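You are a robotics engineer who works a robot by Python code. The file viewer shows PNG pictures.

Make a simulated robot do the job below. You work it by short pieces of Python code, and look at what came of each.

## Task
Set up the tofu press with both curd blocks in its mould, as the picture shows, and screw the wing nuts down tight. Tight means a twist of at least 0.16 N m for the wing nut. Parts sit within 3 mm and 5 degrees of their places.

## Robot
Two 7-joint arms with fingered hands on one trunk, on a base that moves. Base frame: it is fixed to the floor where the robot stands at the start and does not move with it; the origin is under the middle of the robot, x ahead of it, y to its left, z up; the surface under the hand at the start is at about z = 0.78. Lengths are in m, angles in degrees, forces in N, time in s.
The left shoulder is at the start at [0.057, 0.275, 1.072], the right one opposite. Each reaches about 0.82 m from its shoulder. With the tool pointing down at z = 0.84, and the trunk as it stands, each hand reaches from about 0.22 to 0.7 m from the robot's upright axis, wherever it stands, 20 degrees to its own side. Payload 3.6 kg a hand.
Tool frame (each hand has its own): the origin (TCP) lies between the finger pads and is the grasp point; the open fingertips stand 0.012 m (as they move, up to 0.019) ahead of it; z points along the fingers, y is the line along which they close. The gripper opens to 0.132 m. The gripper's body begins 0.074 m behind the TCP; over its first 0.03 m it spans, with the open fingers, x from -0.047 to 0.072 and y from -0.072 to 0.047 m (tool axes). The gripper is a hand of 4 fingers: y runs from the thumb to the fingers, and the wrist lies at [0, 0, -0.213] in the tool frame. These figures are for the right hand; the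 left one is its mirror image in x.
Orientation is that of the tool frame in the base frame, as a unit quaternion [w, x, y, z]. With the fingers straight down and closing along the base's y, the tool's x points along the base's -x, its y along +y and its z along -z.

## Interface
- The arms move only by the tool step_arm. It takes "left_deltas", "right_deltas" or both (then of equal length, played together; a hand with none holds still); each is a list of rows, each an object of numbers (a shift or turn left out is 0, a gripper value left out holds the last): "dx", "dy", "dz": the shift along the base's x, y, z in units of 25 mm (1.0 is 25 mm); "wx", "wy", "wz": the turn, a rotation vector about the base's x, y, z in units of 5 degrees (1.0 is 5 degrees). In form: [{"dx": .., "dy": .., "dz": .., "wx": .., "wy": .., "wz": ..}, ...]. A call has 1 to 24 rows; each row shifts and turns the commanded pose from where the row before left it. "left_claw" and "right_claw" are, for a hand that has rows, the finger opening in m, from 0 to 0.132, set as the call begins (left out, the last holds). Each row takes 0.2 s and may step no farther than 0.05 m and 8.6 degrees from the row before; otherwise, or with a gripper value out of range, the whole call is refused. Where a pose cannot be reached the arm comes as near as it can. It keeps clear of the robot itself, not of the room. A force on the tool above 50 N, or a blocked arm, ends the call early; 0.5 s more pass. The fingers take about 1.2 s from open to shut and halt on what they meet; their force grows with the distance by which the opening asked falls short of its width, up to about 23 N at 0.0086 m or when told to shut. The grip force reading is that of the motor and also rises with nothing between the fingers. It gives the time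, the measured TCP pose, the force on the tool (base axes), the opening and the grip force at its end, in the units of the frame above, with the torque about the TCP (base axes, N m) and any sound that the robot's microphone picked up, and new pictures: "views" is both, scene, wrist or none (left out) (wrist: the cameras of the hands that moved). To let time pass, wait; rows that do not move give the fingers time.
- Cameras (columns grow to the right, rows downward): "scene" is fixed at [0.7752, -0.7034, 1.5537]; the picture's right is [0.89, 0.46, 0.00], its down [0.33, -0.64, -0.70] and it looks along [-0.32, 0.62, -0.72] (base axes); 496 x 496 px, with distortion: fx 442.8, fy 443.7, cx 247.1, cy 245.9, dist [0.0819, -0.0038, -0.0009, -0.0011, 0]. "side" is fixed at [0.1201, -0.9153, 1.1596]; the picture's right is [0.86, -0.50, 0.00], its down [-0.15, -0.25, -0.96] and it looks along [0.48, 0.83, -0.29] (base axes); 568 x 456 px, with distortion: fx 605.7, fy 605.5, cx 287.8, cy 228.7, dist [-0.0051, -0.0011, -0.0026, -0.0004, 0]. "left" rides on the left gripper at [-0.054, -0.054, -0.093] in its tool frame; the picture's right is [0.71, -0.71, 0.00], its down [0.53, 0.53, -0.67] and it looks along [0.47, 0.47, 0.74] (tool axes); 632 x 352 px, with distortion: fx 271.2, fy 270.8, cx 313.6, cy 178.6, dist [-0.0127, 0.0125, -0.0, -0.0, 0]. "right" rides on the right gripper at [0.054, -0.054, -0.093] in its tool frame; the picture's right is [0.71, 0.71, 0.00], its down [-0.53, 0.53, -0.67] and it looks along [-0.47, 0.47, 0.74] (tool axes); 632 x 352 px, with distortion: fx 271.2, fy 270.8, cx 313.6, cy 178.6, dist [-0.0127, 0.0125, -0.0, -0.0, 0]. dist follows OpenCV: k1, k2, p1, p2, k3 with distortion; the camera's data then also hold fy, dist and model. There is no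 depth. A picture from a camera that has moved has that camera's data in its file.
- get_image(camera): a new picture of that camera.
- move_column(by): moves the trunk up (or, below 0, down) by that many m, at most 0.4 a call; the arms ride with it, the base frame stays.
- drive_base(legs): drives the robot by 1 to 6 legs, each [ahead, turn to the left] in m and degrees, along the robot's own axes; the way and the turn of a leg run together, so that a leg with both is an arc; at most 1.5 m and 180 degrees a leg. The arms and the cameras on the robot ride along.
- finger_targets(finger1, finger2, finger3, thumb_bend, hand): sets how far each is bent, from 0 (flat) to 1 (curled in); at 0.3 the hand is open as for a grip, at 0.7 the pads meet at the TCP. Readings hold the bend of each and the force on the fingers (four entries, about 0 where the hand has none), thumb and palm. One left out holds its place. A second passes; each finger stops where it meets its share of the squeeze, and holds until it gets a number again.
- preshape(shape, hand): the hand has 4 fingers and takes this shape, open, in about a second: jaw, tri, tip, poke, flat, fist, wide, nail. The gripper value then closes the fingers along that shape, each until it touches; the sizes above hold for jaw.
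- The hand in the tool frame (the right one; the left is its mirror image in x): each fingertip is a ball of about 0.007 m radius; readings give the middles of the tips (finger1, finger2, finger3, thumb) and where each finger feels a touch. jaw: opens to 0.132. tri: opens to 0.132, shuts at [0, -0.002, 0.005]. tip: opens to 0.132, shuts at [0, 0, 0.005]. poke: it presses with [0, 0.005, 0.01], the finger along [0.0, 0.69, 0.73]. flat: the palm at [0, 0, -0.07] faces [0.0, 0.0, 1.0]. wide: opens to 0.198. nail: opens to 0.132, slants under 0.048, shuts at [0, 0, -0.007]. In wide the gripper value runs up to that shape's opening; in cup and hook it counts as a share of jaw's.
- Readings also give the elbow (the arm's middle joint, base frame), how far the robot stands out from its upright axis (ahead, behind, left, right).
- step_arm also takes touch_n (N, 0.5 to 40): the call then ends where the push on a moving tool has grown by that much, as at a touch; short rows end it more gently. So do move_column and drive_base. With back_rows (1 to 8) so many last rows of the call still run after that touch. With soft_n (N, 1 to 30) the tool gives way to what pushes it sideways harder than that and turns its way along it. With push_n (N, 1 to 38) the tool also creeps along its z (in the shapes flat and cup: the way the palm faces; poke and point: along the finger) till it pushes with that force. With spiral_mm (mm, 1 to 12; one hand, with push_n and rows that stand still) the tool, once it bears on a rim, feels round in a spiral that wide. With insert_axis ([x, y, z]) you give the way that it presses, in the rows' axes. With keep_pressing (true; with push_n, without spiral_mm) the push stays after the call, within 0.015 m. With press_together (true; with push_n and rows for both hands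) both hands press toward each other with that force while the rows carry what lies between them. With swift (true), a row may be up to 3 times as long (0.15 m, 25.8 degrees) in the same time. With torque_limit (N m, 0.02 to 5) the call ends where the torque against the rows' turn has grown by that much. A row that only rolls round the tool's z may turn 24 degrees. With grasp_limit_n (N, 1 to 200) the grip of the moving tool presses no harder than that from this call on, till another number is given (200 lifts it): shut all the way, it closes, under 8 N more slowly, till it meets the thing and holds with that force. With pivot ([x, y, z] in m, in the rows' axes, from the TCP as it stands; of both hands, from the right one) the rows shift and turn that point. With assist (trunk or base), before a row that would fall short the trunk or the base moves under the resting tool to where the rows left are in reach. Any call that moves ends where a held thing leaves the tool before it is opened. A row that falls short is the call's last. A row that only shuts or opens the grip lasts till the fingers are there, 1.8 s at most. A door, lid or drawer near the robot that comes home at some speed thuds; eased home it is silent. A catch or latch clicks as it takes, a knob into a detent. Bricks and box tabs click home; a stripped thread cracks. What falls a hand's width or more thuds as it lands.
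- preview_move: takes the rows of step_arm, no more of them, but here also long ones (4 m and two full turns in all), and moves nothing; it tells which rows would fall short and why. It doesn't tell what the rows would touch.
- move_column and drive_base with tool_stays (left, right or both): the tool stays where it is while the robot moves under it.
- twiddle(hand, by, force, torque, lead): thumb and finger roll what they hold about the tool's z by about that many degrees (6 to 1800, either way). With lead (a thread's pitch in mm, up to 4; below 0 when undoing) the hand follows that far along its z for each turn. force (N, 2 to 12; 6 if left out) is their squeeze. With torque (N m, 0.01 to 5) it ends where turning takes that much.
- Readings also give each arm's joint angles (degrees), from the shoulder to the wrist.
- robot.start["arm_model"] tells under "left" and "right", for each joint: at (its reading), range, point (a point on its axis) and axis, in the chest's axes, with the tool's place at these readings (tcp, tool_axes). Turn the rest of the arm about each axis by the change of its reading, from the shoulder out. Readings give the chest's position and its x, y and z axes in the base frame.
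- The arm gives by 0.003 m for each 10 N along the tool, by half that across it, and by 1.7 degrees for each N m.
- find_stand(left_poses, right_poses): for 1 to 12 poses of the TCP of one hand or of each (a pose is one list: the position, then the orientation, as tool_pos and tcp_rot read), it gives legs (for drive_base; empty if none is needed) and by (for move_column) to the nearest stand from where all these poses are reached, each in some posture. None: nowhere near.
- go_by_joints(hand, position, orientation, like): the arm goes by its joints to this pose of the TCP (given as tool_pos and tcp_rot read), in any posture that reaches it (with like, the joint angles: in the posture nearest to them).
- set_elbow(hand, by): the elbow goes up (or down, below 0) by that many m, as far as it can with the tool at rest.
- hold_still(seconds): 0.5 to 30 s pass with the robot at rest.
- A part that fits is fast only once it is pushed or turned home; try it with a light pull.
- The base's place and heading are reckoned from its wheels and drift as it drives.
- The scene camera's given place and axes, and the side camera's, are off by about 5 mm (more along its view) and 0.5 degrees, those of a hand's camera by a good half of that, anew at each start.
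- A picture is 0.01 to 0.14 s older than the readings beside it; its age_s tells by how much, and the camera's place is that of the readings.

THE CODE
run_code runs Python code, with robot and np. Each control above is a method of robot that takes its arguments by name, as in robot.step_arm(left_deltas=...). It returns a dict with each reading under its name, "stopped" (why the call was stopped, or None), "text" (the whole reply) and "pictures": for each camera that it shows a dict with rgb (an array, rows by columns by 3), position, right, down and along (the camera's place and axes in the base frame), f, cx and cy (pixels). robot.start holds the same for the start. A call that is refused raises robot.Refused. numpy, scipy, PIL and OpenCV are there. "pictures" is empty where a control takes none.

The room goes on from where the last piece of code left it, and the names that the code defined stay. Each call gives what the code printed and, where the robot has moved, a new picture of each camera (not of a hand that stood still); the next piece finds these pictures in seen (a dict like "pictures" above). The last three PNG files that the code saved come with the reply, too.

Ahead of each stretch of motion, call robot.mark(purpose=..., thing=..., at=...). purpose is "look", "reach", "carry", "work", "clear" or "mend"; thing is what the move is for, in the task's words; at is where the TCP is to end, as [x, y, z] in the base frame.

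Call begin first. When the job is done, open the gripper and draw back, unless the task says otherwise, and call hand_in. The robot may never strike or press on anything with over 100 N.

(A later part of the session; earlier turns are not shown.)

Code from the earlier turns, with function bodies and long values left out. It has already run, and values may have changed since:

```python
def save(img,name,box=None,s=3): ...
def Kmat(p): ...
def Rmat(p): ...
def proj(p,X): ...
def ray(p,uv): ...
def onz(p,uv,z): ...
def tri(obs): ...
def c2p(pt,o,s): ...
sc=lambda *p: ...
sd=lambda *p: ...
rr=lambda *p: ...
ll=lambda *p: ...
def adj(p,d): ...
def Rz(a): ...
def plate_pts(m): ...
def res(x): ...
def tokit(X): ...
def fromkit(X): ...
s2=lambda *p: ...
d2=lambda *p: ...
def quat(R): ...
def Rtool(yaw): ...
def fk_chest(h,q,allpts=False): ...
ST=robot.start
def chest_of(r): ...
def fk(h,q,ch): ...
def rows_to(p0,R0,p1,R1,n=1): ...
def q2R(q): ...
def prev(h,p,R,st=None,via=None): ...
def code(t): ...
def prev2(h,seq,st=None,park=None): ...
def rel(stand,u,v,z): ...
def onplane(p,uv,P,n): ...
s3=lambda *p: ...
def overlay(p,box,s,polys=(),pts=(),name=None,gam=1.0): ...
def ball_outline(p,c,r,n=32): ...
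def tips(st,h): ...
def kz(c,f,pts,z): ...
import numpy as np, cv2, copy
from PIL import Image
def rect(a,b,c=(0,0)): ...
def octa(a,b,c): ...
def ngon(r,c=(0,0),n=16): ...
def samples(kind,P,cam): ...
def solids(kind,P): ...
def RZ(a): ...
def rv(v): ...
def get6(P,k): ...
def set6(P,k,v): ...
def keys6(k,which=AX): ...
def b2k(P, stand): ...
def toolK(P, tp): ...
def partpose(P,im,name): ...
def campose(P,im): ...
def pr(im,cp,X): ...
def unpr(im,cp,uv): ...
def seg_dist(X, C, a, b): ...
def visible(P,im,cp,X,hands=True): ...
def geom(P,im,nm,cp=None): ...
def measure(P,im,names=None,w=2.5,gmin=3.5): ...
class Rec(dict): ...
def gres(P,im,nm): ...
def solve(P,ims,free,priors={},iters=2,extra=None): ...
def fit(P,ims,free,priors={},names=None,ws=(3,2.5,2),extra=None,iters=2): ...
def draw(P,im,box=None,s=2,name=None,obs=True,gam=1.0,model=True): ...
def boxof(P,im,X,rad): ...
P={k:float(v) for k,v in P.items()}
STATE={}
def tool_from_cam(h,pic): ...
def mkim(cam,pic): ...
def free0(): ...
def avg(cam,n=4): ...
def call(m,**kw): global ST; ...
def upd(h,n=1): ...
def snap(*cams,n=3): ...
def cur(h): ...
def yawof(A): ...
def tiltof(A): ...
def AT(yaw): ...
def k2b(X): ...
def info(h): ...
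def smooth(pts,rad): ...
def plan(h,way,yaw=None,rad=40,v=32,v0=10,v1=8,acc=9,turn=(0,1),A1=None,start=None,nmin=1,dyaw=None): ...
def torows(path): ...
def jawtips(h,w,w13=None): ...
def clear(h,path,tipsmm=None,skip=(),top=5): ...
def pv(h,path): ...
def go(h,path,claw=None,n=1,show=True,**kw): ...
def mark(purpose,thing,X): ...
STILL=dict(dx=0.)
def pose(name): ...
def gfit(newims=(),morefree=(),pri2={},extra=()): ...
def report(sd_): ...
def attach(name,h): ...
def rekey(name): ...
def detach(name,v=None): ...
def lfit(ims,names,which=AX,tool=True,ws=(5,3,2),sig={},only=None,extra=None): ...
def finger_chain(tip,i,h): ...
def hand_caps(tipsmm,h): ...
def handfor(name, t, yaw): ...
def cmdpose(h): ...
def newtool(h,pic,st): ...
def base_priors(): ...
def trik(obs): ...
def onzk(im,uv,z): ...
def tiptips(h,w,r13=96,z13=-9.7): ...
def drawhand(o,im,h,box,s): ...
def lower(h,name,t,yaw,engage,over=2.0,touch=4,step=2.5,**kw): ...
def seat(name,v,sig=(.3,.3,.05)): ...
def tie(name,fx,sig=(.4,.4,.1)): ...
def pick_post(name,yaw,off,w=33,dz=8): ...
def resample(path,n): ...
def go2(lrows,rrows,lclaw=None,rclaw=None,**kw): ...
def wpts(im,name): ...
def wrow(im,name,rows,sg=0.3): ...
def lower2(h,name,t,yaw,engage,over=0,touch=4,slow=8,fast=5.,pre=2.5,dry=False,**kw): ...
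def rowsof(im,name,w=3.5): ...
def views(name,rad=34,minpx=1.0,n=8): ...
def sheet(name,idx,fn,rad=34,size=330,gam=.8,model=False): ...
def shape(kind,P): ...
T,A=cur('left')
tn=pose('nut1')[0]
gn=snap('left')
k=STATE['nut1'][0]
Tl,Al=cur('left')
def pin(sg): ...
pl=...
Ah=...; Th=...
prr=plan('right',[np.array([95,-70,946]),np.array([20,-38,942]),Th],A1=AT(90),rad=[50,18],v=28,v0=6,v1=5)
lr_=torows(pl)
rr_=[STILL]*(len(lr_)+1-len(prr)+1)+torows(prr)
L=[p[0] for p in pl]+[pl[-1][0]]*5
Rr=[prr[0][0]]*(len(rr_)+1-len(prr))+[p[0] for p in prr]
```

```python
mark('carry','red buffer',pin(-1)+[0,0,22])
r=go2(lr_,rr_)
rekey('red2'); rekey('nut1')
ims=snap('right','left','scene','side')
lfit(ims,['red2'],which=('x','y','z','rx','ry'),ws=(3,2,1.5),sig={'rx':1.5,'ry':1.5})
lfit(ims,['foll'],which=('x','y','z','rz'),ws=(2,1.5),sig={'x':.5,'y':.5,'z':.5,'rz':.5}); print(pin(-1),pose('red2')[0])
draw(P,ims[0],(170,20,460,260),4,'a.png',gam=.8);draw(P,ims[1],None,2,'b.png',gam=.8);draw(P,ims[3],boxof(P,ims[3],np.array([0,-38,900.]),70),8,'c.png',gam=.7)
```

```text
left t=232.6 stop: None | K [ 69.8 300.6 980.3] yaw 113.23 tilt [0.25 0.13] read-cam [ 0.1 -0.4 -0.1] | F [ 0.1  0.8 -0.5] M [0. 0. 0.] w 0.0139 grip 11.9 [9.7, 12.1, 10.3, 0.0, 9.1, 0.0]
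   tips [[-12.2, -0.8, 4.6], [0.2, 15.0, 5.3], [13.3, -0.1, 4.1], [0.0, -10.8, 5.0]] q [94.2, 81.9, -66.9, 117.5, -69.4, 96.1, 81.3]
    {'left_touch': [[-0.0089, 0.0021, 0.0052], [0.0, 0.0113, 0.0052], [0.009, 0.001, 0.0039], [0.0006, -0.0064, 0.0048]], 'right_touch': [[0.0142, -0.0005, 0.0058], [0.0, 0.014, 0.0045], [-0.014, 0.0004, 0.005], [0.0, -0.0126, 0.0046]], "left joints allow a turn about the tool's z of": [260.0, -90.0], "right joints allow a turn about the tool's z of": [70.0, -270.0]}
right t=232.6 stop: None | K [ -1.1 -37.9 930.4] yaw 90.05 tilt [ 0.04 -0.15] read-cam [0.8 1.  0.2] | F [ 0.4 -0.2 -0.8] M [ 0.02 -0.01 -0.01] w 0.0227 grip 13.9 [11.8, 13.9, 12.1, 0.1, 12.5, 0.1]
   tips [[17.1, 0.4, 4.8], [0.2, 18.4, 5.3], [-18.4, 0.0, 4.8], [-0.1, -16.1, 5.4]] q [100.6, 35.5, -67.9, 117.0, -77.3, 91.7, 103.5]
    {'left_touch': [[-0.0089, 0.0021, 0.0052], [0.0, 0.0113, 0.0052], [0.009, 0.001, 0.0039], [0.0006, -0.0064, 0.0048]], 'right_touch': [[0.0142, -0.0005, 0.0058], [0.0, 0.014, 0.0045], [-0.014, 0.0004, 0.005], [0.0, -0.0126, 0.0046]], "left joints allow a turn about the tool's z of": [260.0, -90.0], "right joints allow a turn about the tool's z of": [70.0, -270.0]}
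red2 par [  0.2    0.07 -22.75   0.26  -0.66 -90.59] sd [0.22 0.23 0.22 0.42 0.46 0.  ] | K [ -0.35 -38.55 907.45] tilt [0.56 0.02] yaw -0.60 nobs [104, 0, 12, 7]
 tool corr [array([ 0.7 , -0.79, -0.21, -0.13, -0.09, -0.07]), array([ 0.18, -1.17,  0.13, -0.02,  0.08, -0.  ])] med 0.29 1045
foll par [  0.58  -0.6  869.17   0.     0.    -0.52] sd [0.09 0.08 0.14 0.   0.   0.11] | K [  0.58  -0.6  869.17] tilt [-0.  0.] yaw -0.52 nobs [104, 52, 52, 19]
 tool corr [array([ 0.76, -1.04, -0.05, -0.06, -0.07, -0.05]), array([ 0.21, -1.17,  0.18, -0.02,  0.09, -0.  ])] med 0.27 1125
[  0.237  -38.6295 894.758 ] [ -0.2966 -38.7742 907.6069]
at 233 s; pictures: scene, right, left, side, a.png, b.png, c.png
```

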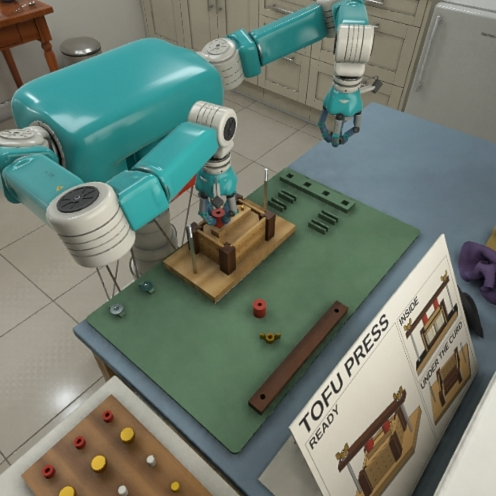

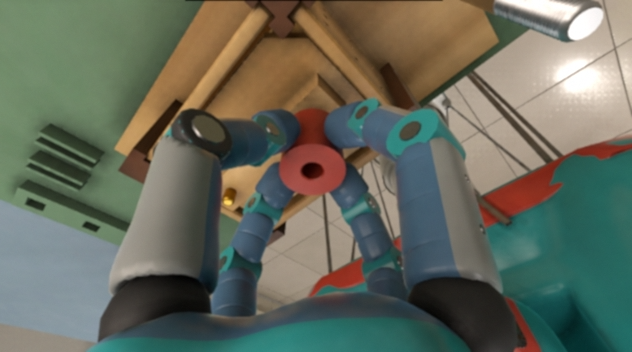

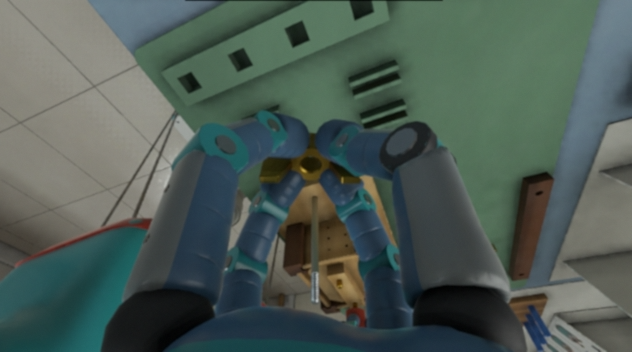

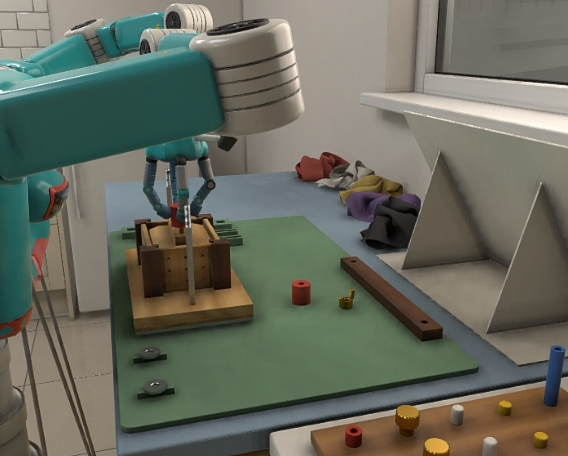

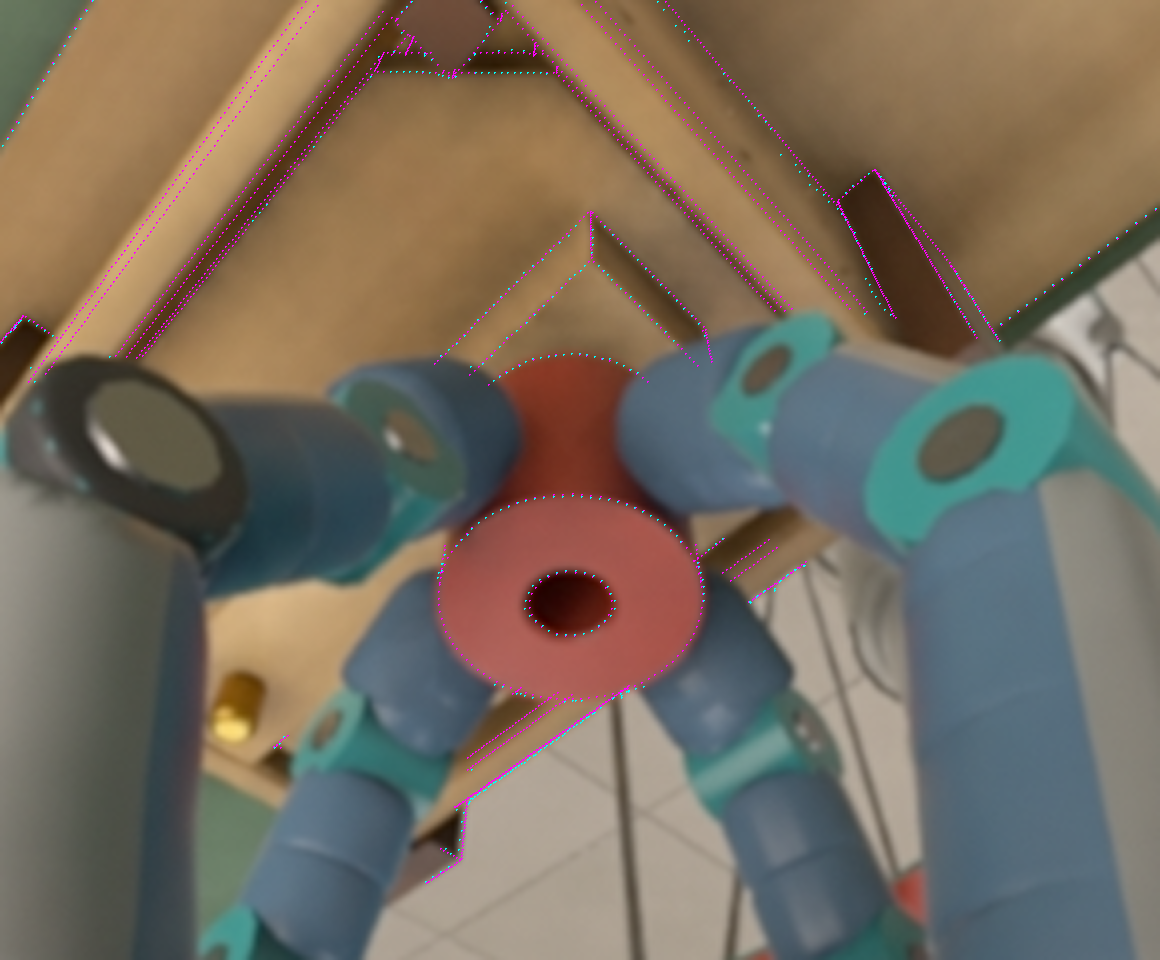

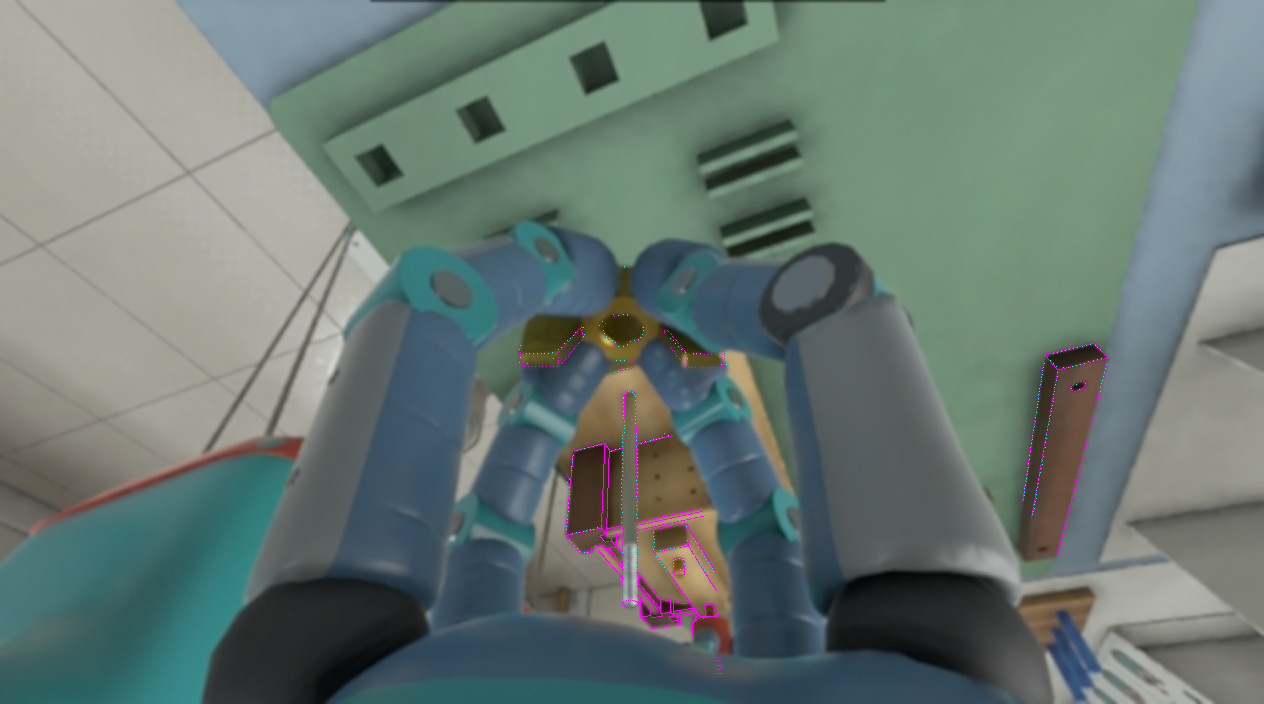

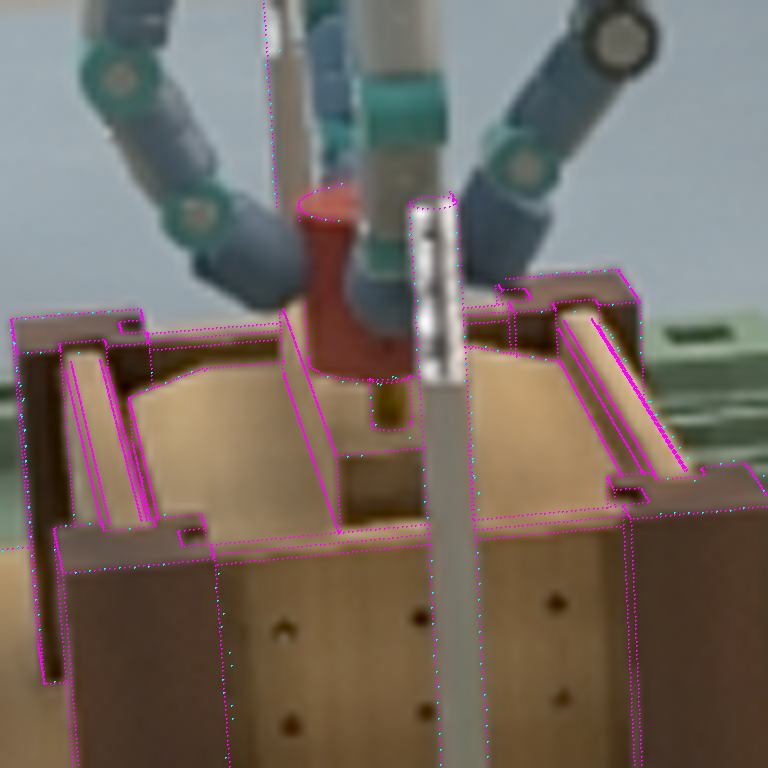

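```python
def yawp(n): R=pose(n)[1]; return float(np.degrees(np.arctan2(R[1,0],R[0,0])))
print(cmdpose('right')-cur('right')[0])
r=lower2('right','red2',pin(-1)+[0.1,0,0],yawp('red2'),9,over=1.5,slow=30,touch=3,pre=1.5)
rekey('red2'); ims=snap('right','scene','side')
lfit(ims,['red2'],which=('x','y','z','rx','ry'),ws=(3,2,1.5),sig={'rx':1.5,'ry':1.5}); print(pin(-1))
draw(P,ims[2],boxof(P,ims[2],np.array([0,-38,900.]),70),8,'c.png',gam=.7)
```

```text
[0.3451 0.7836 0.7161]
right t=234.7 stop: stopped in row 7 (right hand): the force on the tool changed by as much as was asked; the commanded pose now lies on the row's line, as far along as the tool got | K [ -0.5 -37.6 918.3] yaw 89.97 tilt [-0.71 -0.01] read-cam [ 0.3 -0.   0.2] | F [ 0.7 -0.4  0.5] M [ 0.04 -0.01  0.  ] w 0.0227 grip 14.0 [12.3, 13.5, 12.3, 0.1, 12.6, 0.0]
   tips [[17.1, 0.4, 4.8], [0.2, 18.4, 5.3], [-18.4, 0.0, 4.8], [-0.1, -16.1, 5.4]] q [99.8, 34.6, -69.2, 116.8, -78.6, 91.3, 103.7]
    {'left_touch': [[-0.0086, 0.0018, 0.0057], [-0.0003, 0.0107, 0.0047], [0.0086, 0.0011, 0.0042], [-0.0001, -0.0073, 0.0039]], 'right_touch': [[0.0136, 0.0005, 0.0052], [0.0, 0.0146, 0.0048], [-0.0139, 0.0012, 0.0054], [-0.0001, -0.0129, 0.0054]], "right joints allow a turn about the tool's z of": [70.0, -270.0], 'stopped in row 7 (right hand)': "the force on the tool changed by as much as was asked; the commanded pose now lies on the row's line, as far along as the tool got"}
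red2 par [  0.28  -0.13 -22.65  -0.2   -0.91 -90.59] sd [0.22 0.19 0.2  0.38 0.43 0.  ] | K [  0.37 -38.09 895.66] tilt [ 0.2  -0.31] yaw -0.61 nobs [106, 4, 16]
 tool corr [array([ 0.69, -0.51, -0.01, -0.01, -0.1 ,  0.01])] med 0.29 747
[  0.237  -38.6295 894.758 ]
at 235 s; pictures: scene, right, side, c.png
```

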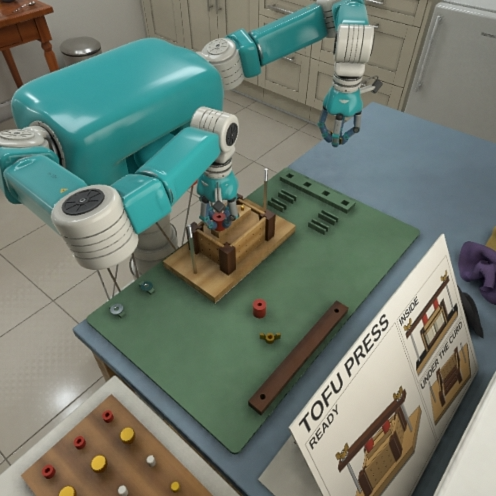

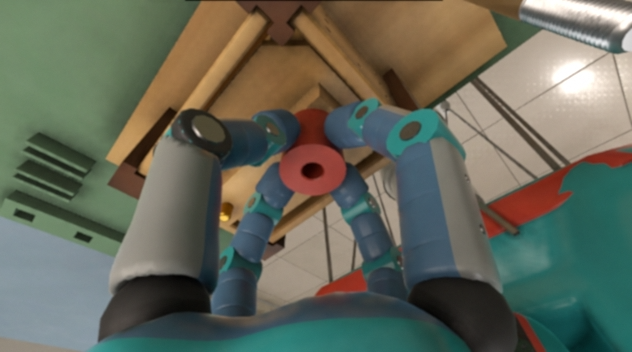

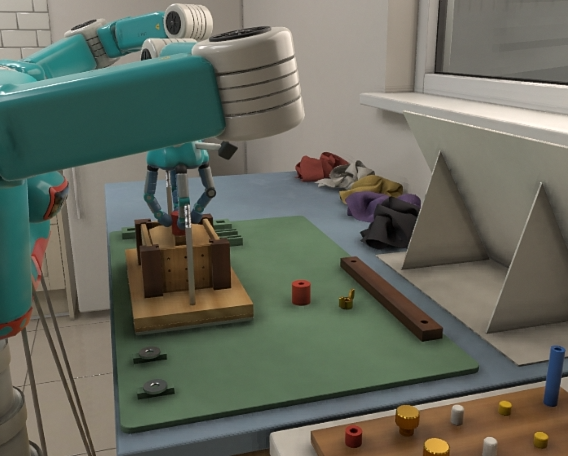

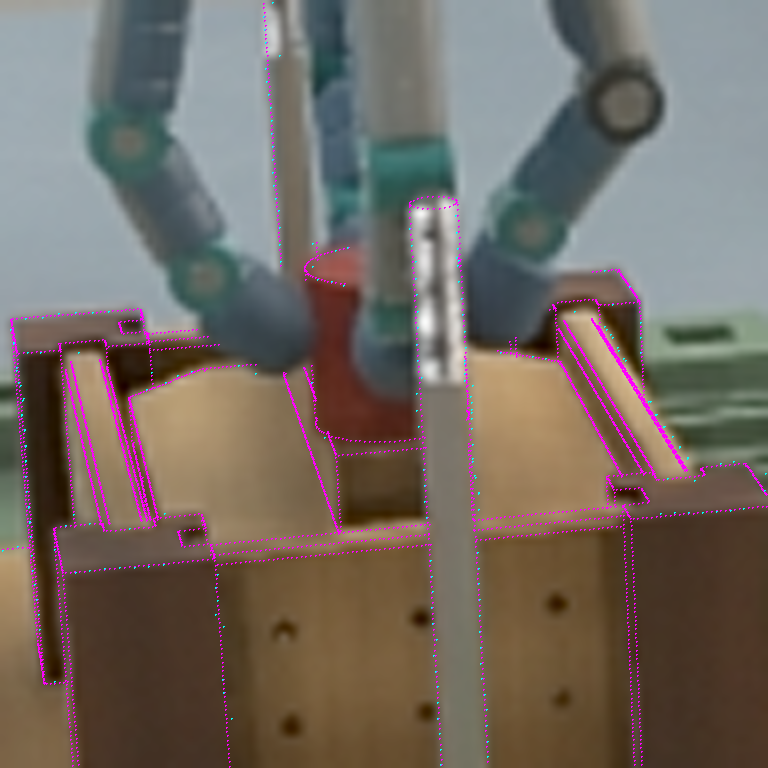

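```python
im=ims[0]; cp=campose(P,im)
zs=np.arange(925,959,0.05); out=[]
d=cp[0][:2]-[0,-122]; a0=np.arctan2(d[1],d[0])
for a in np.radians(np.linspace(-60,60,121)):
    X=np.c_[np.full(len(zs),4*np.cos(a0+a)),np.full(len(zs),-122+4*np.sin(a0+a)),zs]; uv=pr(im,cp,X)
    out.append(cv2.remap(im['f32'],uv[None,:,0].astype(np.float32),uv[None,:,1].astype(np.float32),cv2.INTER_CUBIC)[0])
U=np.array(out); Image.fromarray(cv2.resize(np.clip(U,0,255).astype(np.uint8),None,fx=2,fy=3)).save('a.png')
g=U[30:90].mean(2); m=(zs>933)&(zs<954); g=g[:,m]; from scipy.ndimage import gaussian_filter1d
g=g-gaussian_filter1d(g,30,axis=1); ps=np.arange(0.8,3.2,0.01); pw=[np.abs((g*np.hanning(m.sum()))@np.exp(2j*np.pi*zs[m]/p)).mean() for p in ps]; print('pitch',ps[np.argmax(pw)],max(pw),np.median(pw))
draw(P,im,(505,0,632,70),9,'b.png',model=False)
T,A=cur('right'); t=pose('red2')[0]; seat('red2',[0.3,-38.4,894.6,0,0,0])
tr=pose('red1')[0]; tg2=np.r_[tr[:2],813.5]
p1=plan('right',[T+[0,0,27]],A1=A,v0=4,v1=14)
prr=plan('right',[np.array([8,-38,952]),np.array([tr[0],tr[1],925]),tg2],A1=AT(90),rad=[10,60],v=32,v0=12,v1=3,start=p1[-1])
clear('right',p1+prr,jawtips('right',42),top=6); pv('right',p1+prr[1:])
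```

```text
pitch 3.200000000000002 238.7536574607665 153.88016774768025
  rows 15 clearance: [(6.2, 'red2', 'f1', 'row 0.0'), (6.5, 'red1', 'f3', 'row 14.0'), (12.8, 'foll1', 'f3', 'row 0.0'), (13.7, 'mat'), (21.1, 'plate4', 'f1', 'row 0.0'), (25.7, 'wS1', 'f1', 'row 0.0')]
  preview: every row is in reach
at 235 s; pictures: scene, side, a.png, b.png
```

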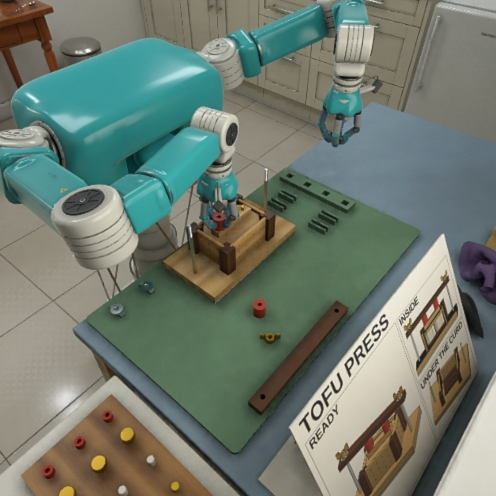

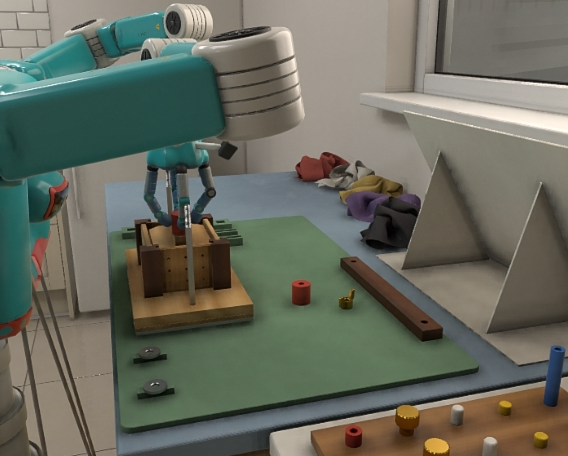

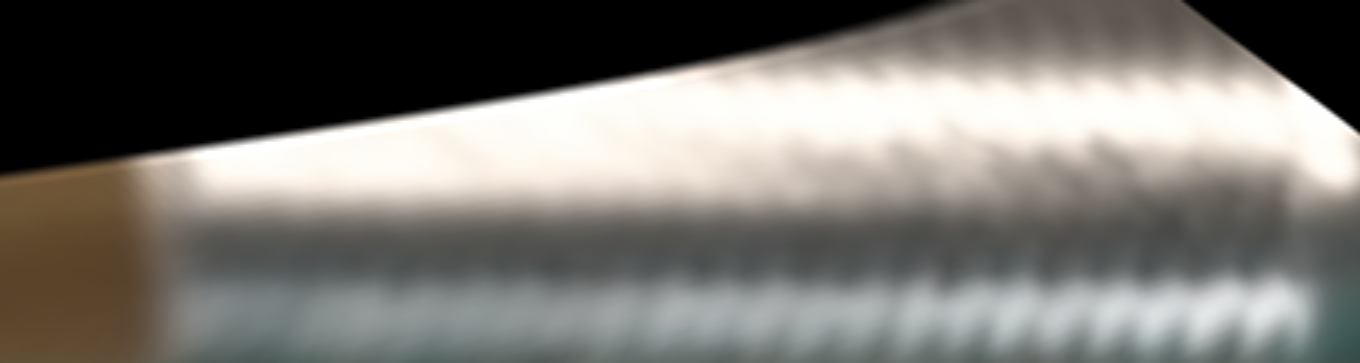

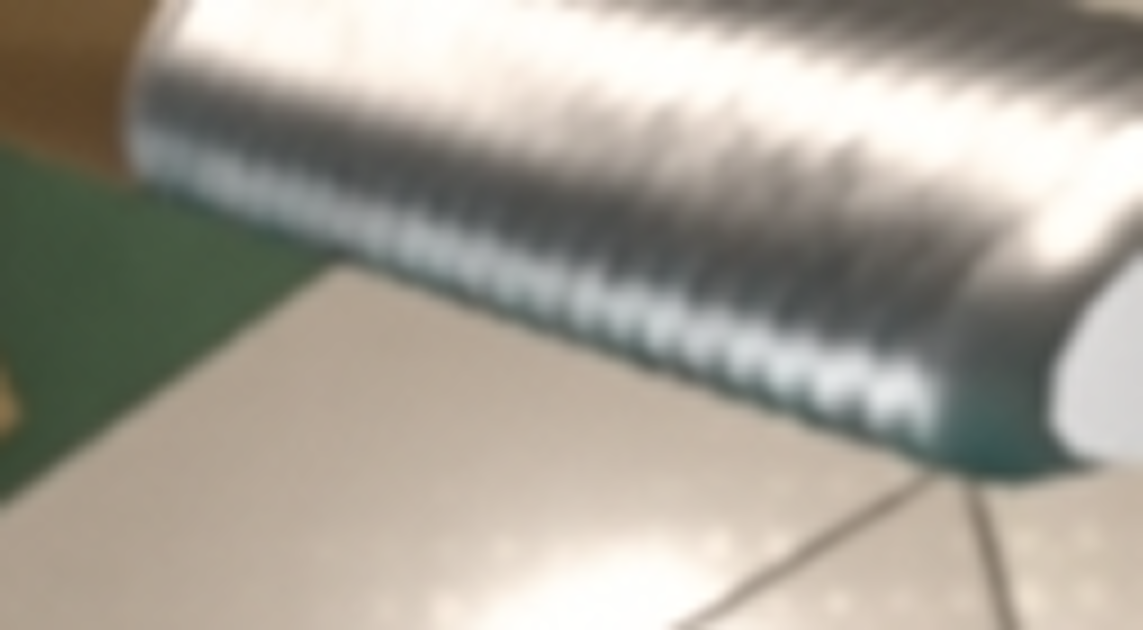

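```python
mark('clear','red buffer',p1[-1][0])
r=go('right',[STILL,STILL]+torows(p1),claw=42,show=False)
ims=snap('right','side'); lfit(ims,['red2'],which=('x','y','z'),ws=(2.5,2,1.5))
prr=plan('right',[np.array([8,-38,952]),np.array([tr[0],tr[1],925]),tg2],A1=AT(90),rad=[10,60],v=32,v0=12,v1=3)
mark('reach','red buffer',tg2)
r=go('right',prr)
ims=snap('right','scene','side'); lfit(ims,['red1'],which=('x','y'),ws=(2.5,2,1.5)); print(cur('right')[0]-pose('red1')[0])
```

```text
red2 par [ -0.03 -38.1  895.36   0.     0.     0.  ] sd [0.12 0.13 0.23 0.   0.   0.  ] | K [ -0.03 -38.1  895.36] tilt [-0.  0.] yaw 0.00 nobs [146, 6]
 tool corr [array([ 0.29, -0.09, -0.79, -0.06, -0.03, -0.1 ])] med 0.24 685
right t=239.7 stop: None | K [164.3 -98.2 814. ] yaw 90.06 tilt [0.22 0.12] read-cam [ 0.1  0.1 -0.6] | F [-0.6 -0.5 -0.1] M [-0.02  0.01  0.02] w 0.0428 grip 0.1 [0.0, 0.1, 0.0, 0.1, 0.0, 0.1]
   tips [[26.6, 0.0, 4.5], [0.0, 26.7, 5.1], [-26.2, -0.4, 5.3], [-0.1, -27.1, 5.2]] q [86.3, 37.4, -75.5, 89.6, -91.5, 85.3, 69.6]
    {'left_touch': [[-0.0076, 0.0022, 0.0046], [-0.0002, 0.0107, 0.0041], [0.0093, 0.002, 0.0043], [-0.0002, -0.0064, 0.0042]], "right joints allow a turn about the tool's z of": [100.0, -240.0]}
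red1 par [164.15 -98.12 789.38   0.     0.     0.  ] sd [0.12 0.21 0.   0.   0.   0.  ] | K [164.15 -98.12 789.38] tilt [-0.  0.] yaw 0.00 nobs [185, 0, 30]
 tool corr [array([ 0.51, -0.46,  0.35,  0.04,  0.02, -0.  ])] med 0.29 316
[ 0.6851 -0.5191 24.9248]
at 240 s; pictures: scene, right, side
```

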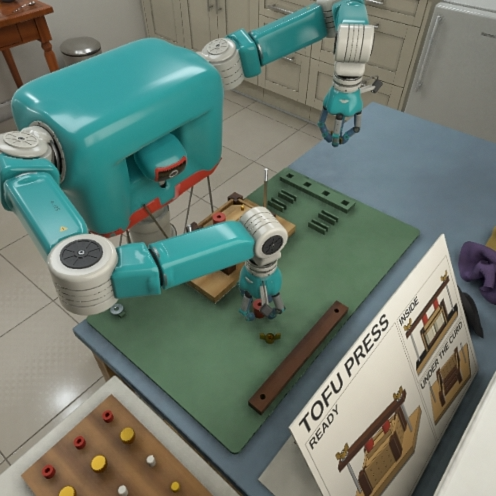

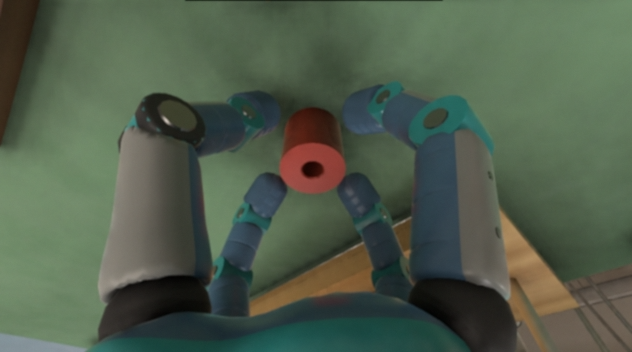

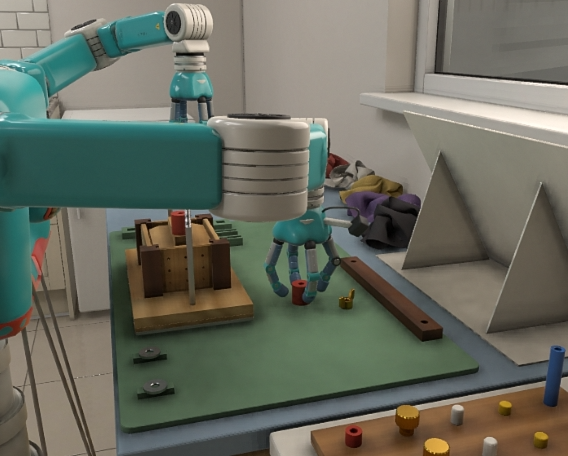

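```python
T,A=cur('right'); tr=pose('red1')[0]
r=go('right',torows([(T,A),(np.r_[tr[:2],813.8],A)])+[STILL]*4,claw=0,grasp_limit_n=14)
k=attach('red1','right'); v=get6(P,k); v[2]+=1.3; set6(P,k,v)
ims=snap('right'); lfit(ims,['red1'],which=('x','y','z','rx','ry'),ws=(3,2,1.5),sig={'rx':1.5,'ry':1.5})
T,A=cur('right')
Th,Ah=handfor('red1',pin(1)+[0,0,9+6],yawp('red1')); print(pin(1),Th)
prr=plan('right',[T+[0,0,55],np.array([105,10,945]),np.array([20,37,944]),Th],A1=AT(90),rad=[35,50,18],v=30,v0=4,v1=5); c=clear('right',prr,top=5); pv('right',prr)
if c>-1:
    mark('carry','red buffer',pin(1)+[0,0,22])
    r=go('right',prr)
    rekey('red1'); ims=snap('right','left','scene','side')
    lfit(ims,['red1'],which=('x','y','z','rx','ry'),ws=(3,2,1.5),sig={'rx':1.5,'ry':1.5})
    lfit(ims,['foll','red2'],which=('x','y','z','rz'),ws=(2,1.5),sig={'x':.5,'y':.5,'z':.5,'rz':.5}); print(pin(1),pose('red1')[0])
    draw(P,ims[0],None,2,'a.png',gam=.8);draw(P,ims[1],(260,220,400,335),8,'b.png',gam=.8)
```

```text
right t=242.2 stop: None | K [164.1 -98.  812.4] yaw 90.03 tilt [0.26 0.19] read-cam [1.  0.5 0.2] | F [-1.2  0.4  0. ] M [ 0.   -0.02  0.01] w 0.0248 grip 10.0 [8.3, 9.0, 7.9, 0.0, 7.3, 0.0]
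   tips [[17.2, 0.4, 4.8], [-0.3, 19.6, 5.1], [-17.8, -0.7, 5.7], [0.0, -16.1, 4.2]] q [86.3, 37.2, -75.6, 89.6, -91.5, 85.2, 69.8]
    {'left_mean force': [0.23, -0.08, -0.26], 'left_touch': [[-0.0087, 0.0009, 0.0045], [0.0002, 0.0088, 0.0043], [0.0089, 0.0015, 0.0043], [0.0001, -0.0077, 0.0049]], 'right_mean force': [-0.14, 0.08, -0.1], 'right_touch': [[0.0144, 0.0015, 0.0044], [0.0002, 0.0157, 0.0051], [-0.0139, 0.0006, 0.0051], [0.0001, -0.0121, 0.003]], "right joints allow a turn about the tool's z of": [100.0, -240.0]}
red1 par [ -0.81  -0.3  -21.1   -0.55   0.1  -90.03] sd [0.3  0.3  0.41 0.52 0.54 0.  ] | K [164.63 -98.74 792.48] tilt [ 0.17 -0.35] yaw -0.01 nobs [110]
 tool corr [array([ 0.32, -0.03,  1.15,  0.02, -0.  , -0.  ])] med 0.15 201
[  0.9285  37.4264 894.758 ] [  0.8285  38.1951 930.8648]
  rows 13 clearance: [(3.0, 'mat'), (10.5, 'foll3', 'red1', 'row 12.5'), (25.6, 'red2', 'f1', 'row 13.0'), (28.7, 'plate8', 'f3', 'row 13.0'), (30.4, 'wS2', 'red1', 'row 13.0')]
  preview: every row is in reach
right t=245.3 stop: None | K [  0.5  37.9 930.8] yaw 90.00 tilt [-0.03 -0.25] read-cam [-0.1  0.2  0.2] | F [ 1.  -1.5 -0.4] M [ 0.04 -0.03 -0.02] w 0.024 grip 9.6 [8.0, 9.4, 8.2, 0.0, 7.0, 0.1]
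   tips [[17.2, 0.4, 4.8], [-0.3, 19.6, 5.1], [-17.6, 0.5, 4.2], [0.3, -16.2, 4.6]] q [104.0, 21.6, -68.4, 103.3, -79.1, 92.5, 104.1]
    {'left_touch': [[-0.0088, 0.0011, 0.0054], [0.0005, 0.0102, 0.0038], [0.0089, 0.001, 0.0058], [-0.0013, -0.0077, 0.0047]], 'right_touch': [[0.0141, 0.0009, 0.0044], [-0.0001, 0.0147, 0.0051], [-0.0134, 0.0008, 0.0038], [-0.0003, -0.0125, 0.0058]], "right joints allow a turn about the tool's z of": [70.0, -270.0]}
red1 par [ -0.28   0.47 -22.54  -0.14   0.21 -90.03] sd [0.23 0.18 0.2  0.38 0.45 0.  ] | K [  0.47  37.5  908.12] tilt [-0.18 -0.43] yaw -0.06 nobs [110, 5, 15, 14]
 tool corr [array([ 0.35, -0.14, -0.17,  0.06, -0.04, -0.02]), array([ 1.2 , -1.07,  0.51, -0.04,  0.04,  0.07])] med 0.23 1267
foll par [  0.53  -0.13 869.25   0.     0.    -0.41] sd [0.08 0.17 0.14 0.   0.   0.14] | K [  0.53  -0.13 869.25] tilt [-0.  0.] yaw -0.41 nobs [220, 46, 46, 13]
red2 par [ -0.11 -37.69 895.53   0.     0.    -0.  ] sd [0.12 0.07 0.17 0.   0.   0.5 ] | K [ -0.11 -37.69 895.53] tilt [-0.  0.] yaw -0.00 nobs [98, 0, 21, 6]
 tool corr [array([ 0.34,  0.08, -0.2 , -0.03, -0.05, -0.  ]), array([ 1.14, -1.05,  0.5 , -0.04,  0.03,  0.06])] med 0.24 1349
[  0.7997  37.9035 894.8385] [  0.4632  37.6902 908.0868]
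at 245 s; pictures: scene, right, side, a.png, b.png
```

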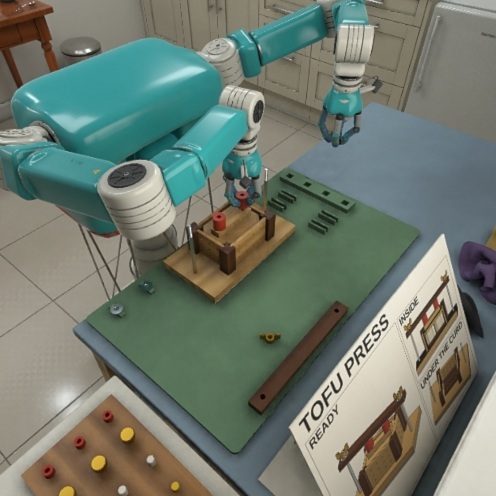

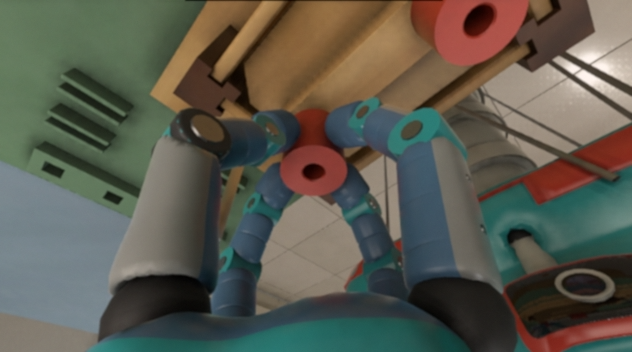

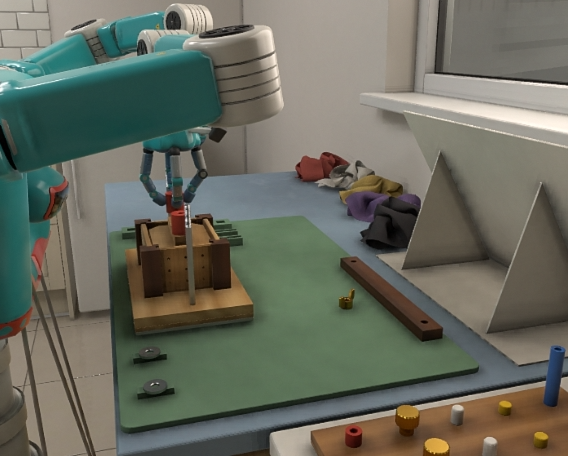

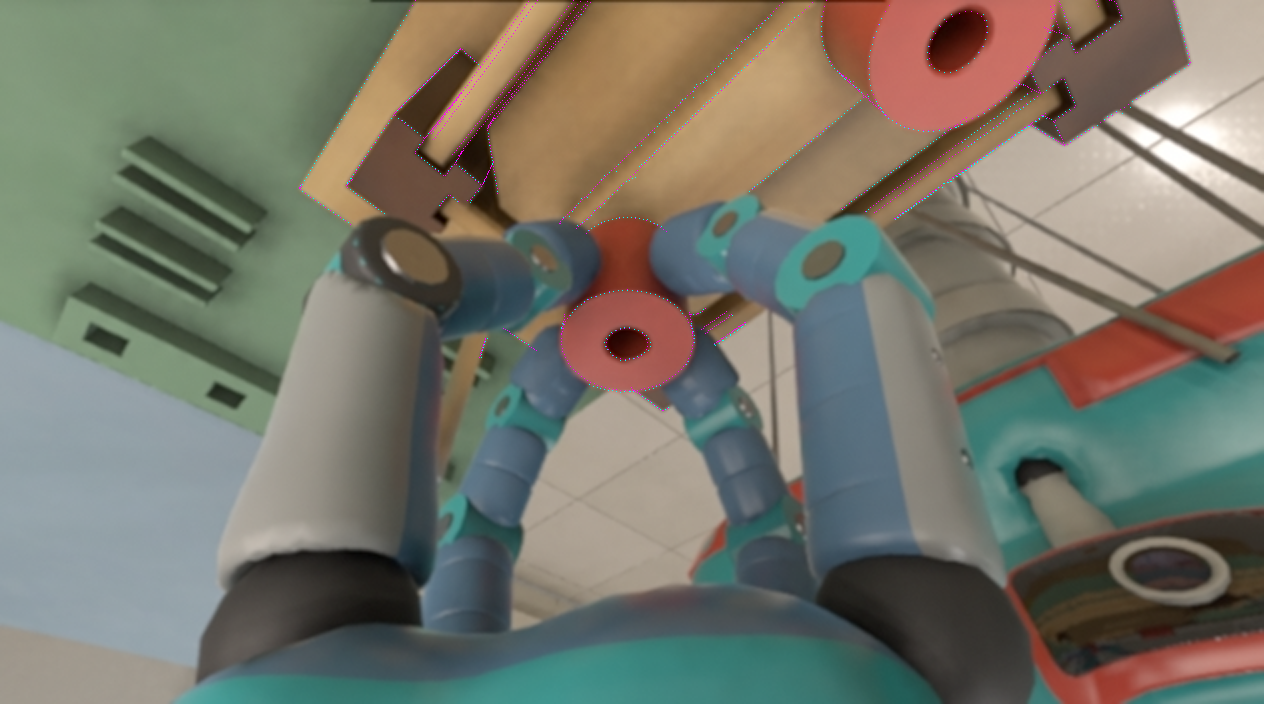

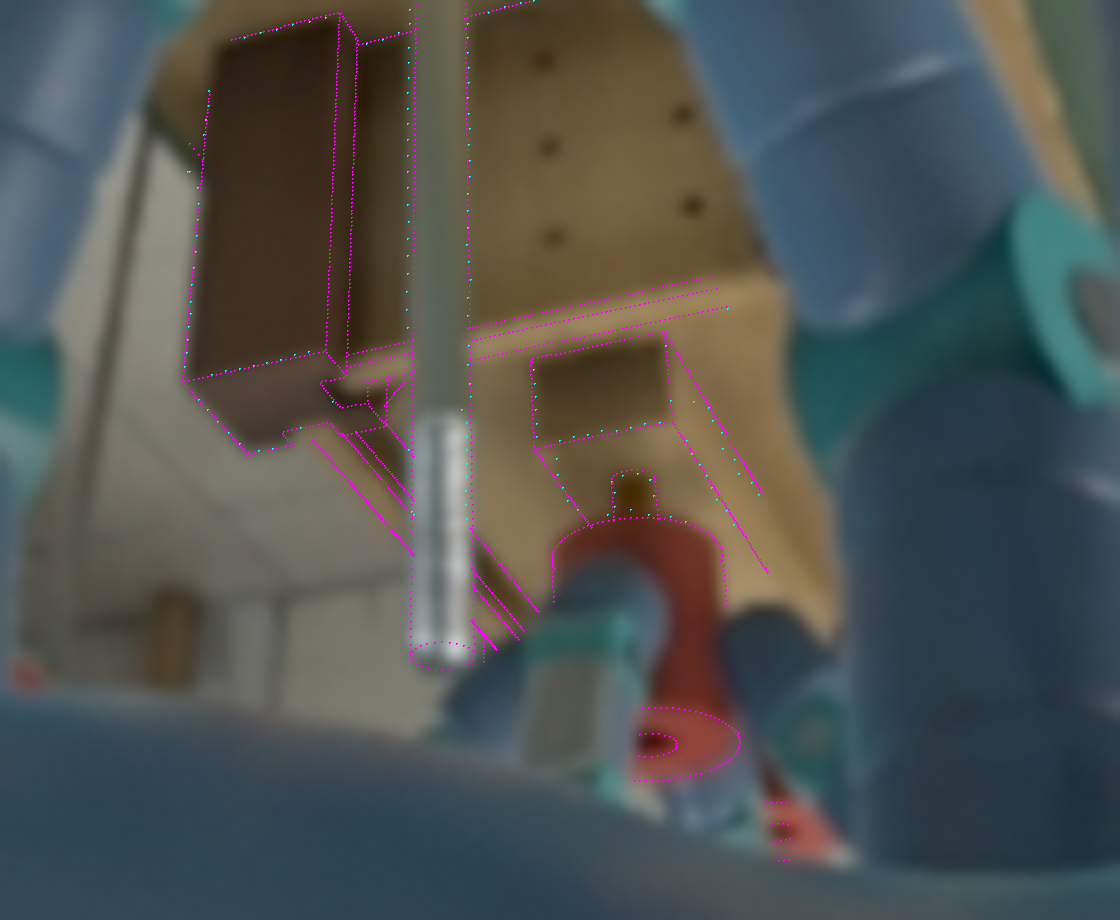

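```python
print(cmdpose('right')-cur('right')[0])
r=lower2('right','red1',pin(1)+[0,-0.2,0],yawp('red1'),9,over=1.2,slow=30,touch=3,pre=1.5)
rekey('red1'); ims=snap('right','left','scene','side')
lfit(ims,['red1'],which=('x','y','z','rx','ry'),ws=(3,2,1.5),sig={'rx':1.5,'ry':1.5}); print(pin(1))
draw(P,ims[1],(260,220,400,335),8,'b.png',gam=.8)
draw(P,ims[3],(330,80,568,380),4,'c.png',model=False)
draw(P,ims[2],(230,200,496,496),4,'a.png',model=False)
```

```text
[0.1754 1.2123 0.3017]
right t=247.5 stop: stopped in row 7 (right hand): the force on the tool changed by as much as was asked; the commanded pose now lies on the row's line, as far along as the tool got | K [  2.2  39.  917.5] yaw 90.02 tilt [0.24 0.15] read-cam [ 0.1 -0.4  0.4] | F [ 0.6 -0.5  2.7] M [ 0.01 -0.02 -0.04] w 0.0244 grip 11.7 [10.0, 11.4, 10.2, 0.0, 8.6, 0.0]
   tips [[17.2, 0.4, 4.8], [-0.4, 19.1, 3.5], [-17.6, 0.5, 4.2], [-0.7, -16.2, 4.1]] q [102.7, 21.4, -69.4, 103.6, -80.4, 91.3, 103.9]
    {'left_touch': [[-0.0096, 0.0012, 0.0049], [0.0, 0.0106, 0.005], [0.0088, 0.0016, 0.0049], [0.0001, -0.008, 0.0056]], 'right_touch': [[0.014, 0.0007, 0.0049], [0.0006, 0.0151, 0.0048], [-0.0141, 0.0006, 0.0041], [0.0004, -0.0121, 0.0046]], "right joints allow a turn about the tool's z of": [70.0, -270.0], 'stopped in row 7 (right hand)': "the force on the tool changed by as much as was asked; the commanded pose now lies on the row's line, as far along as the tool got"}
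red1 par [ -0.35   0.47 -22.14  -0.06   0.26 -90.03] sd [0.23 0.17 0.22 0.38 0.44 0.  ] | K [  0.71  38.39 895.51] tilt [0.06 0.02] yaw -0.02 nobs [109, 7, 13, 12]
 tool corr [array([-0.95, -0.41,  0.15,  0.08, -0.07, -0.  ]), array([ 1.27, -1.12,  0.34, -0.03,  0.03,  0.07])] med 0.29 1241
[  0.7997  37.9035 894.8385]
at 248 s; pictures: scene, right, side, b.png, c.png, a.png
```

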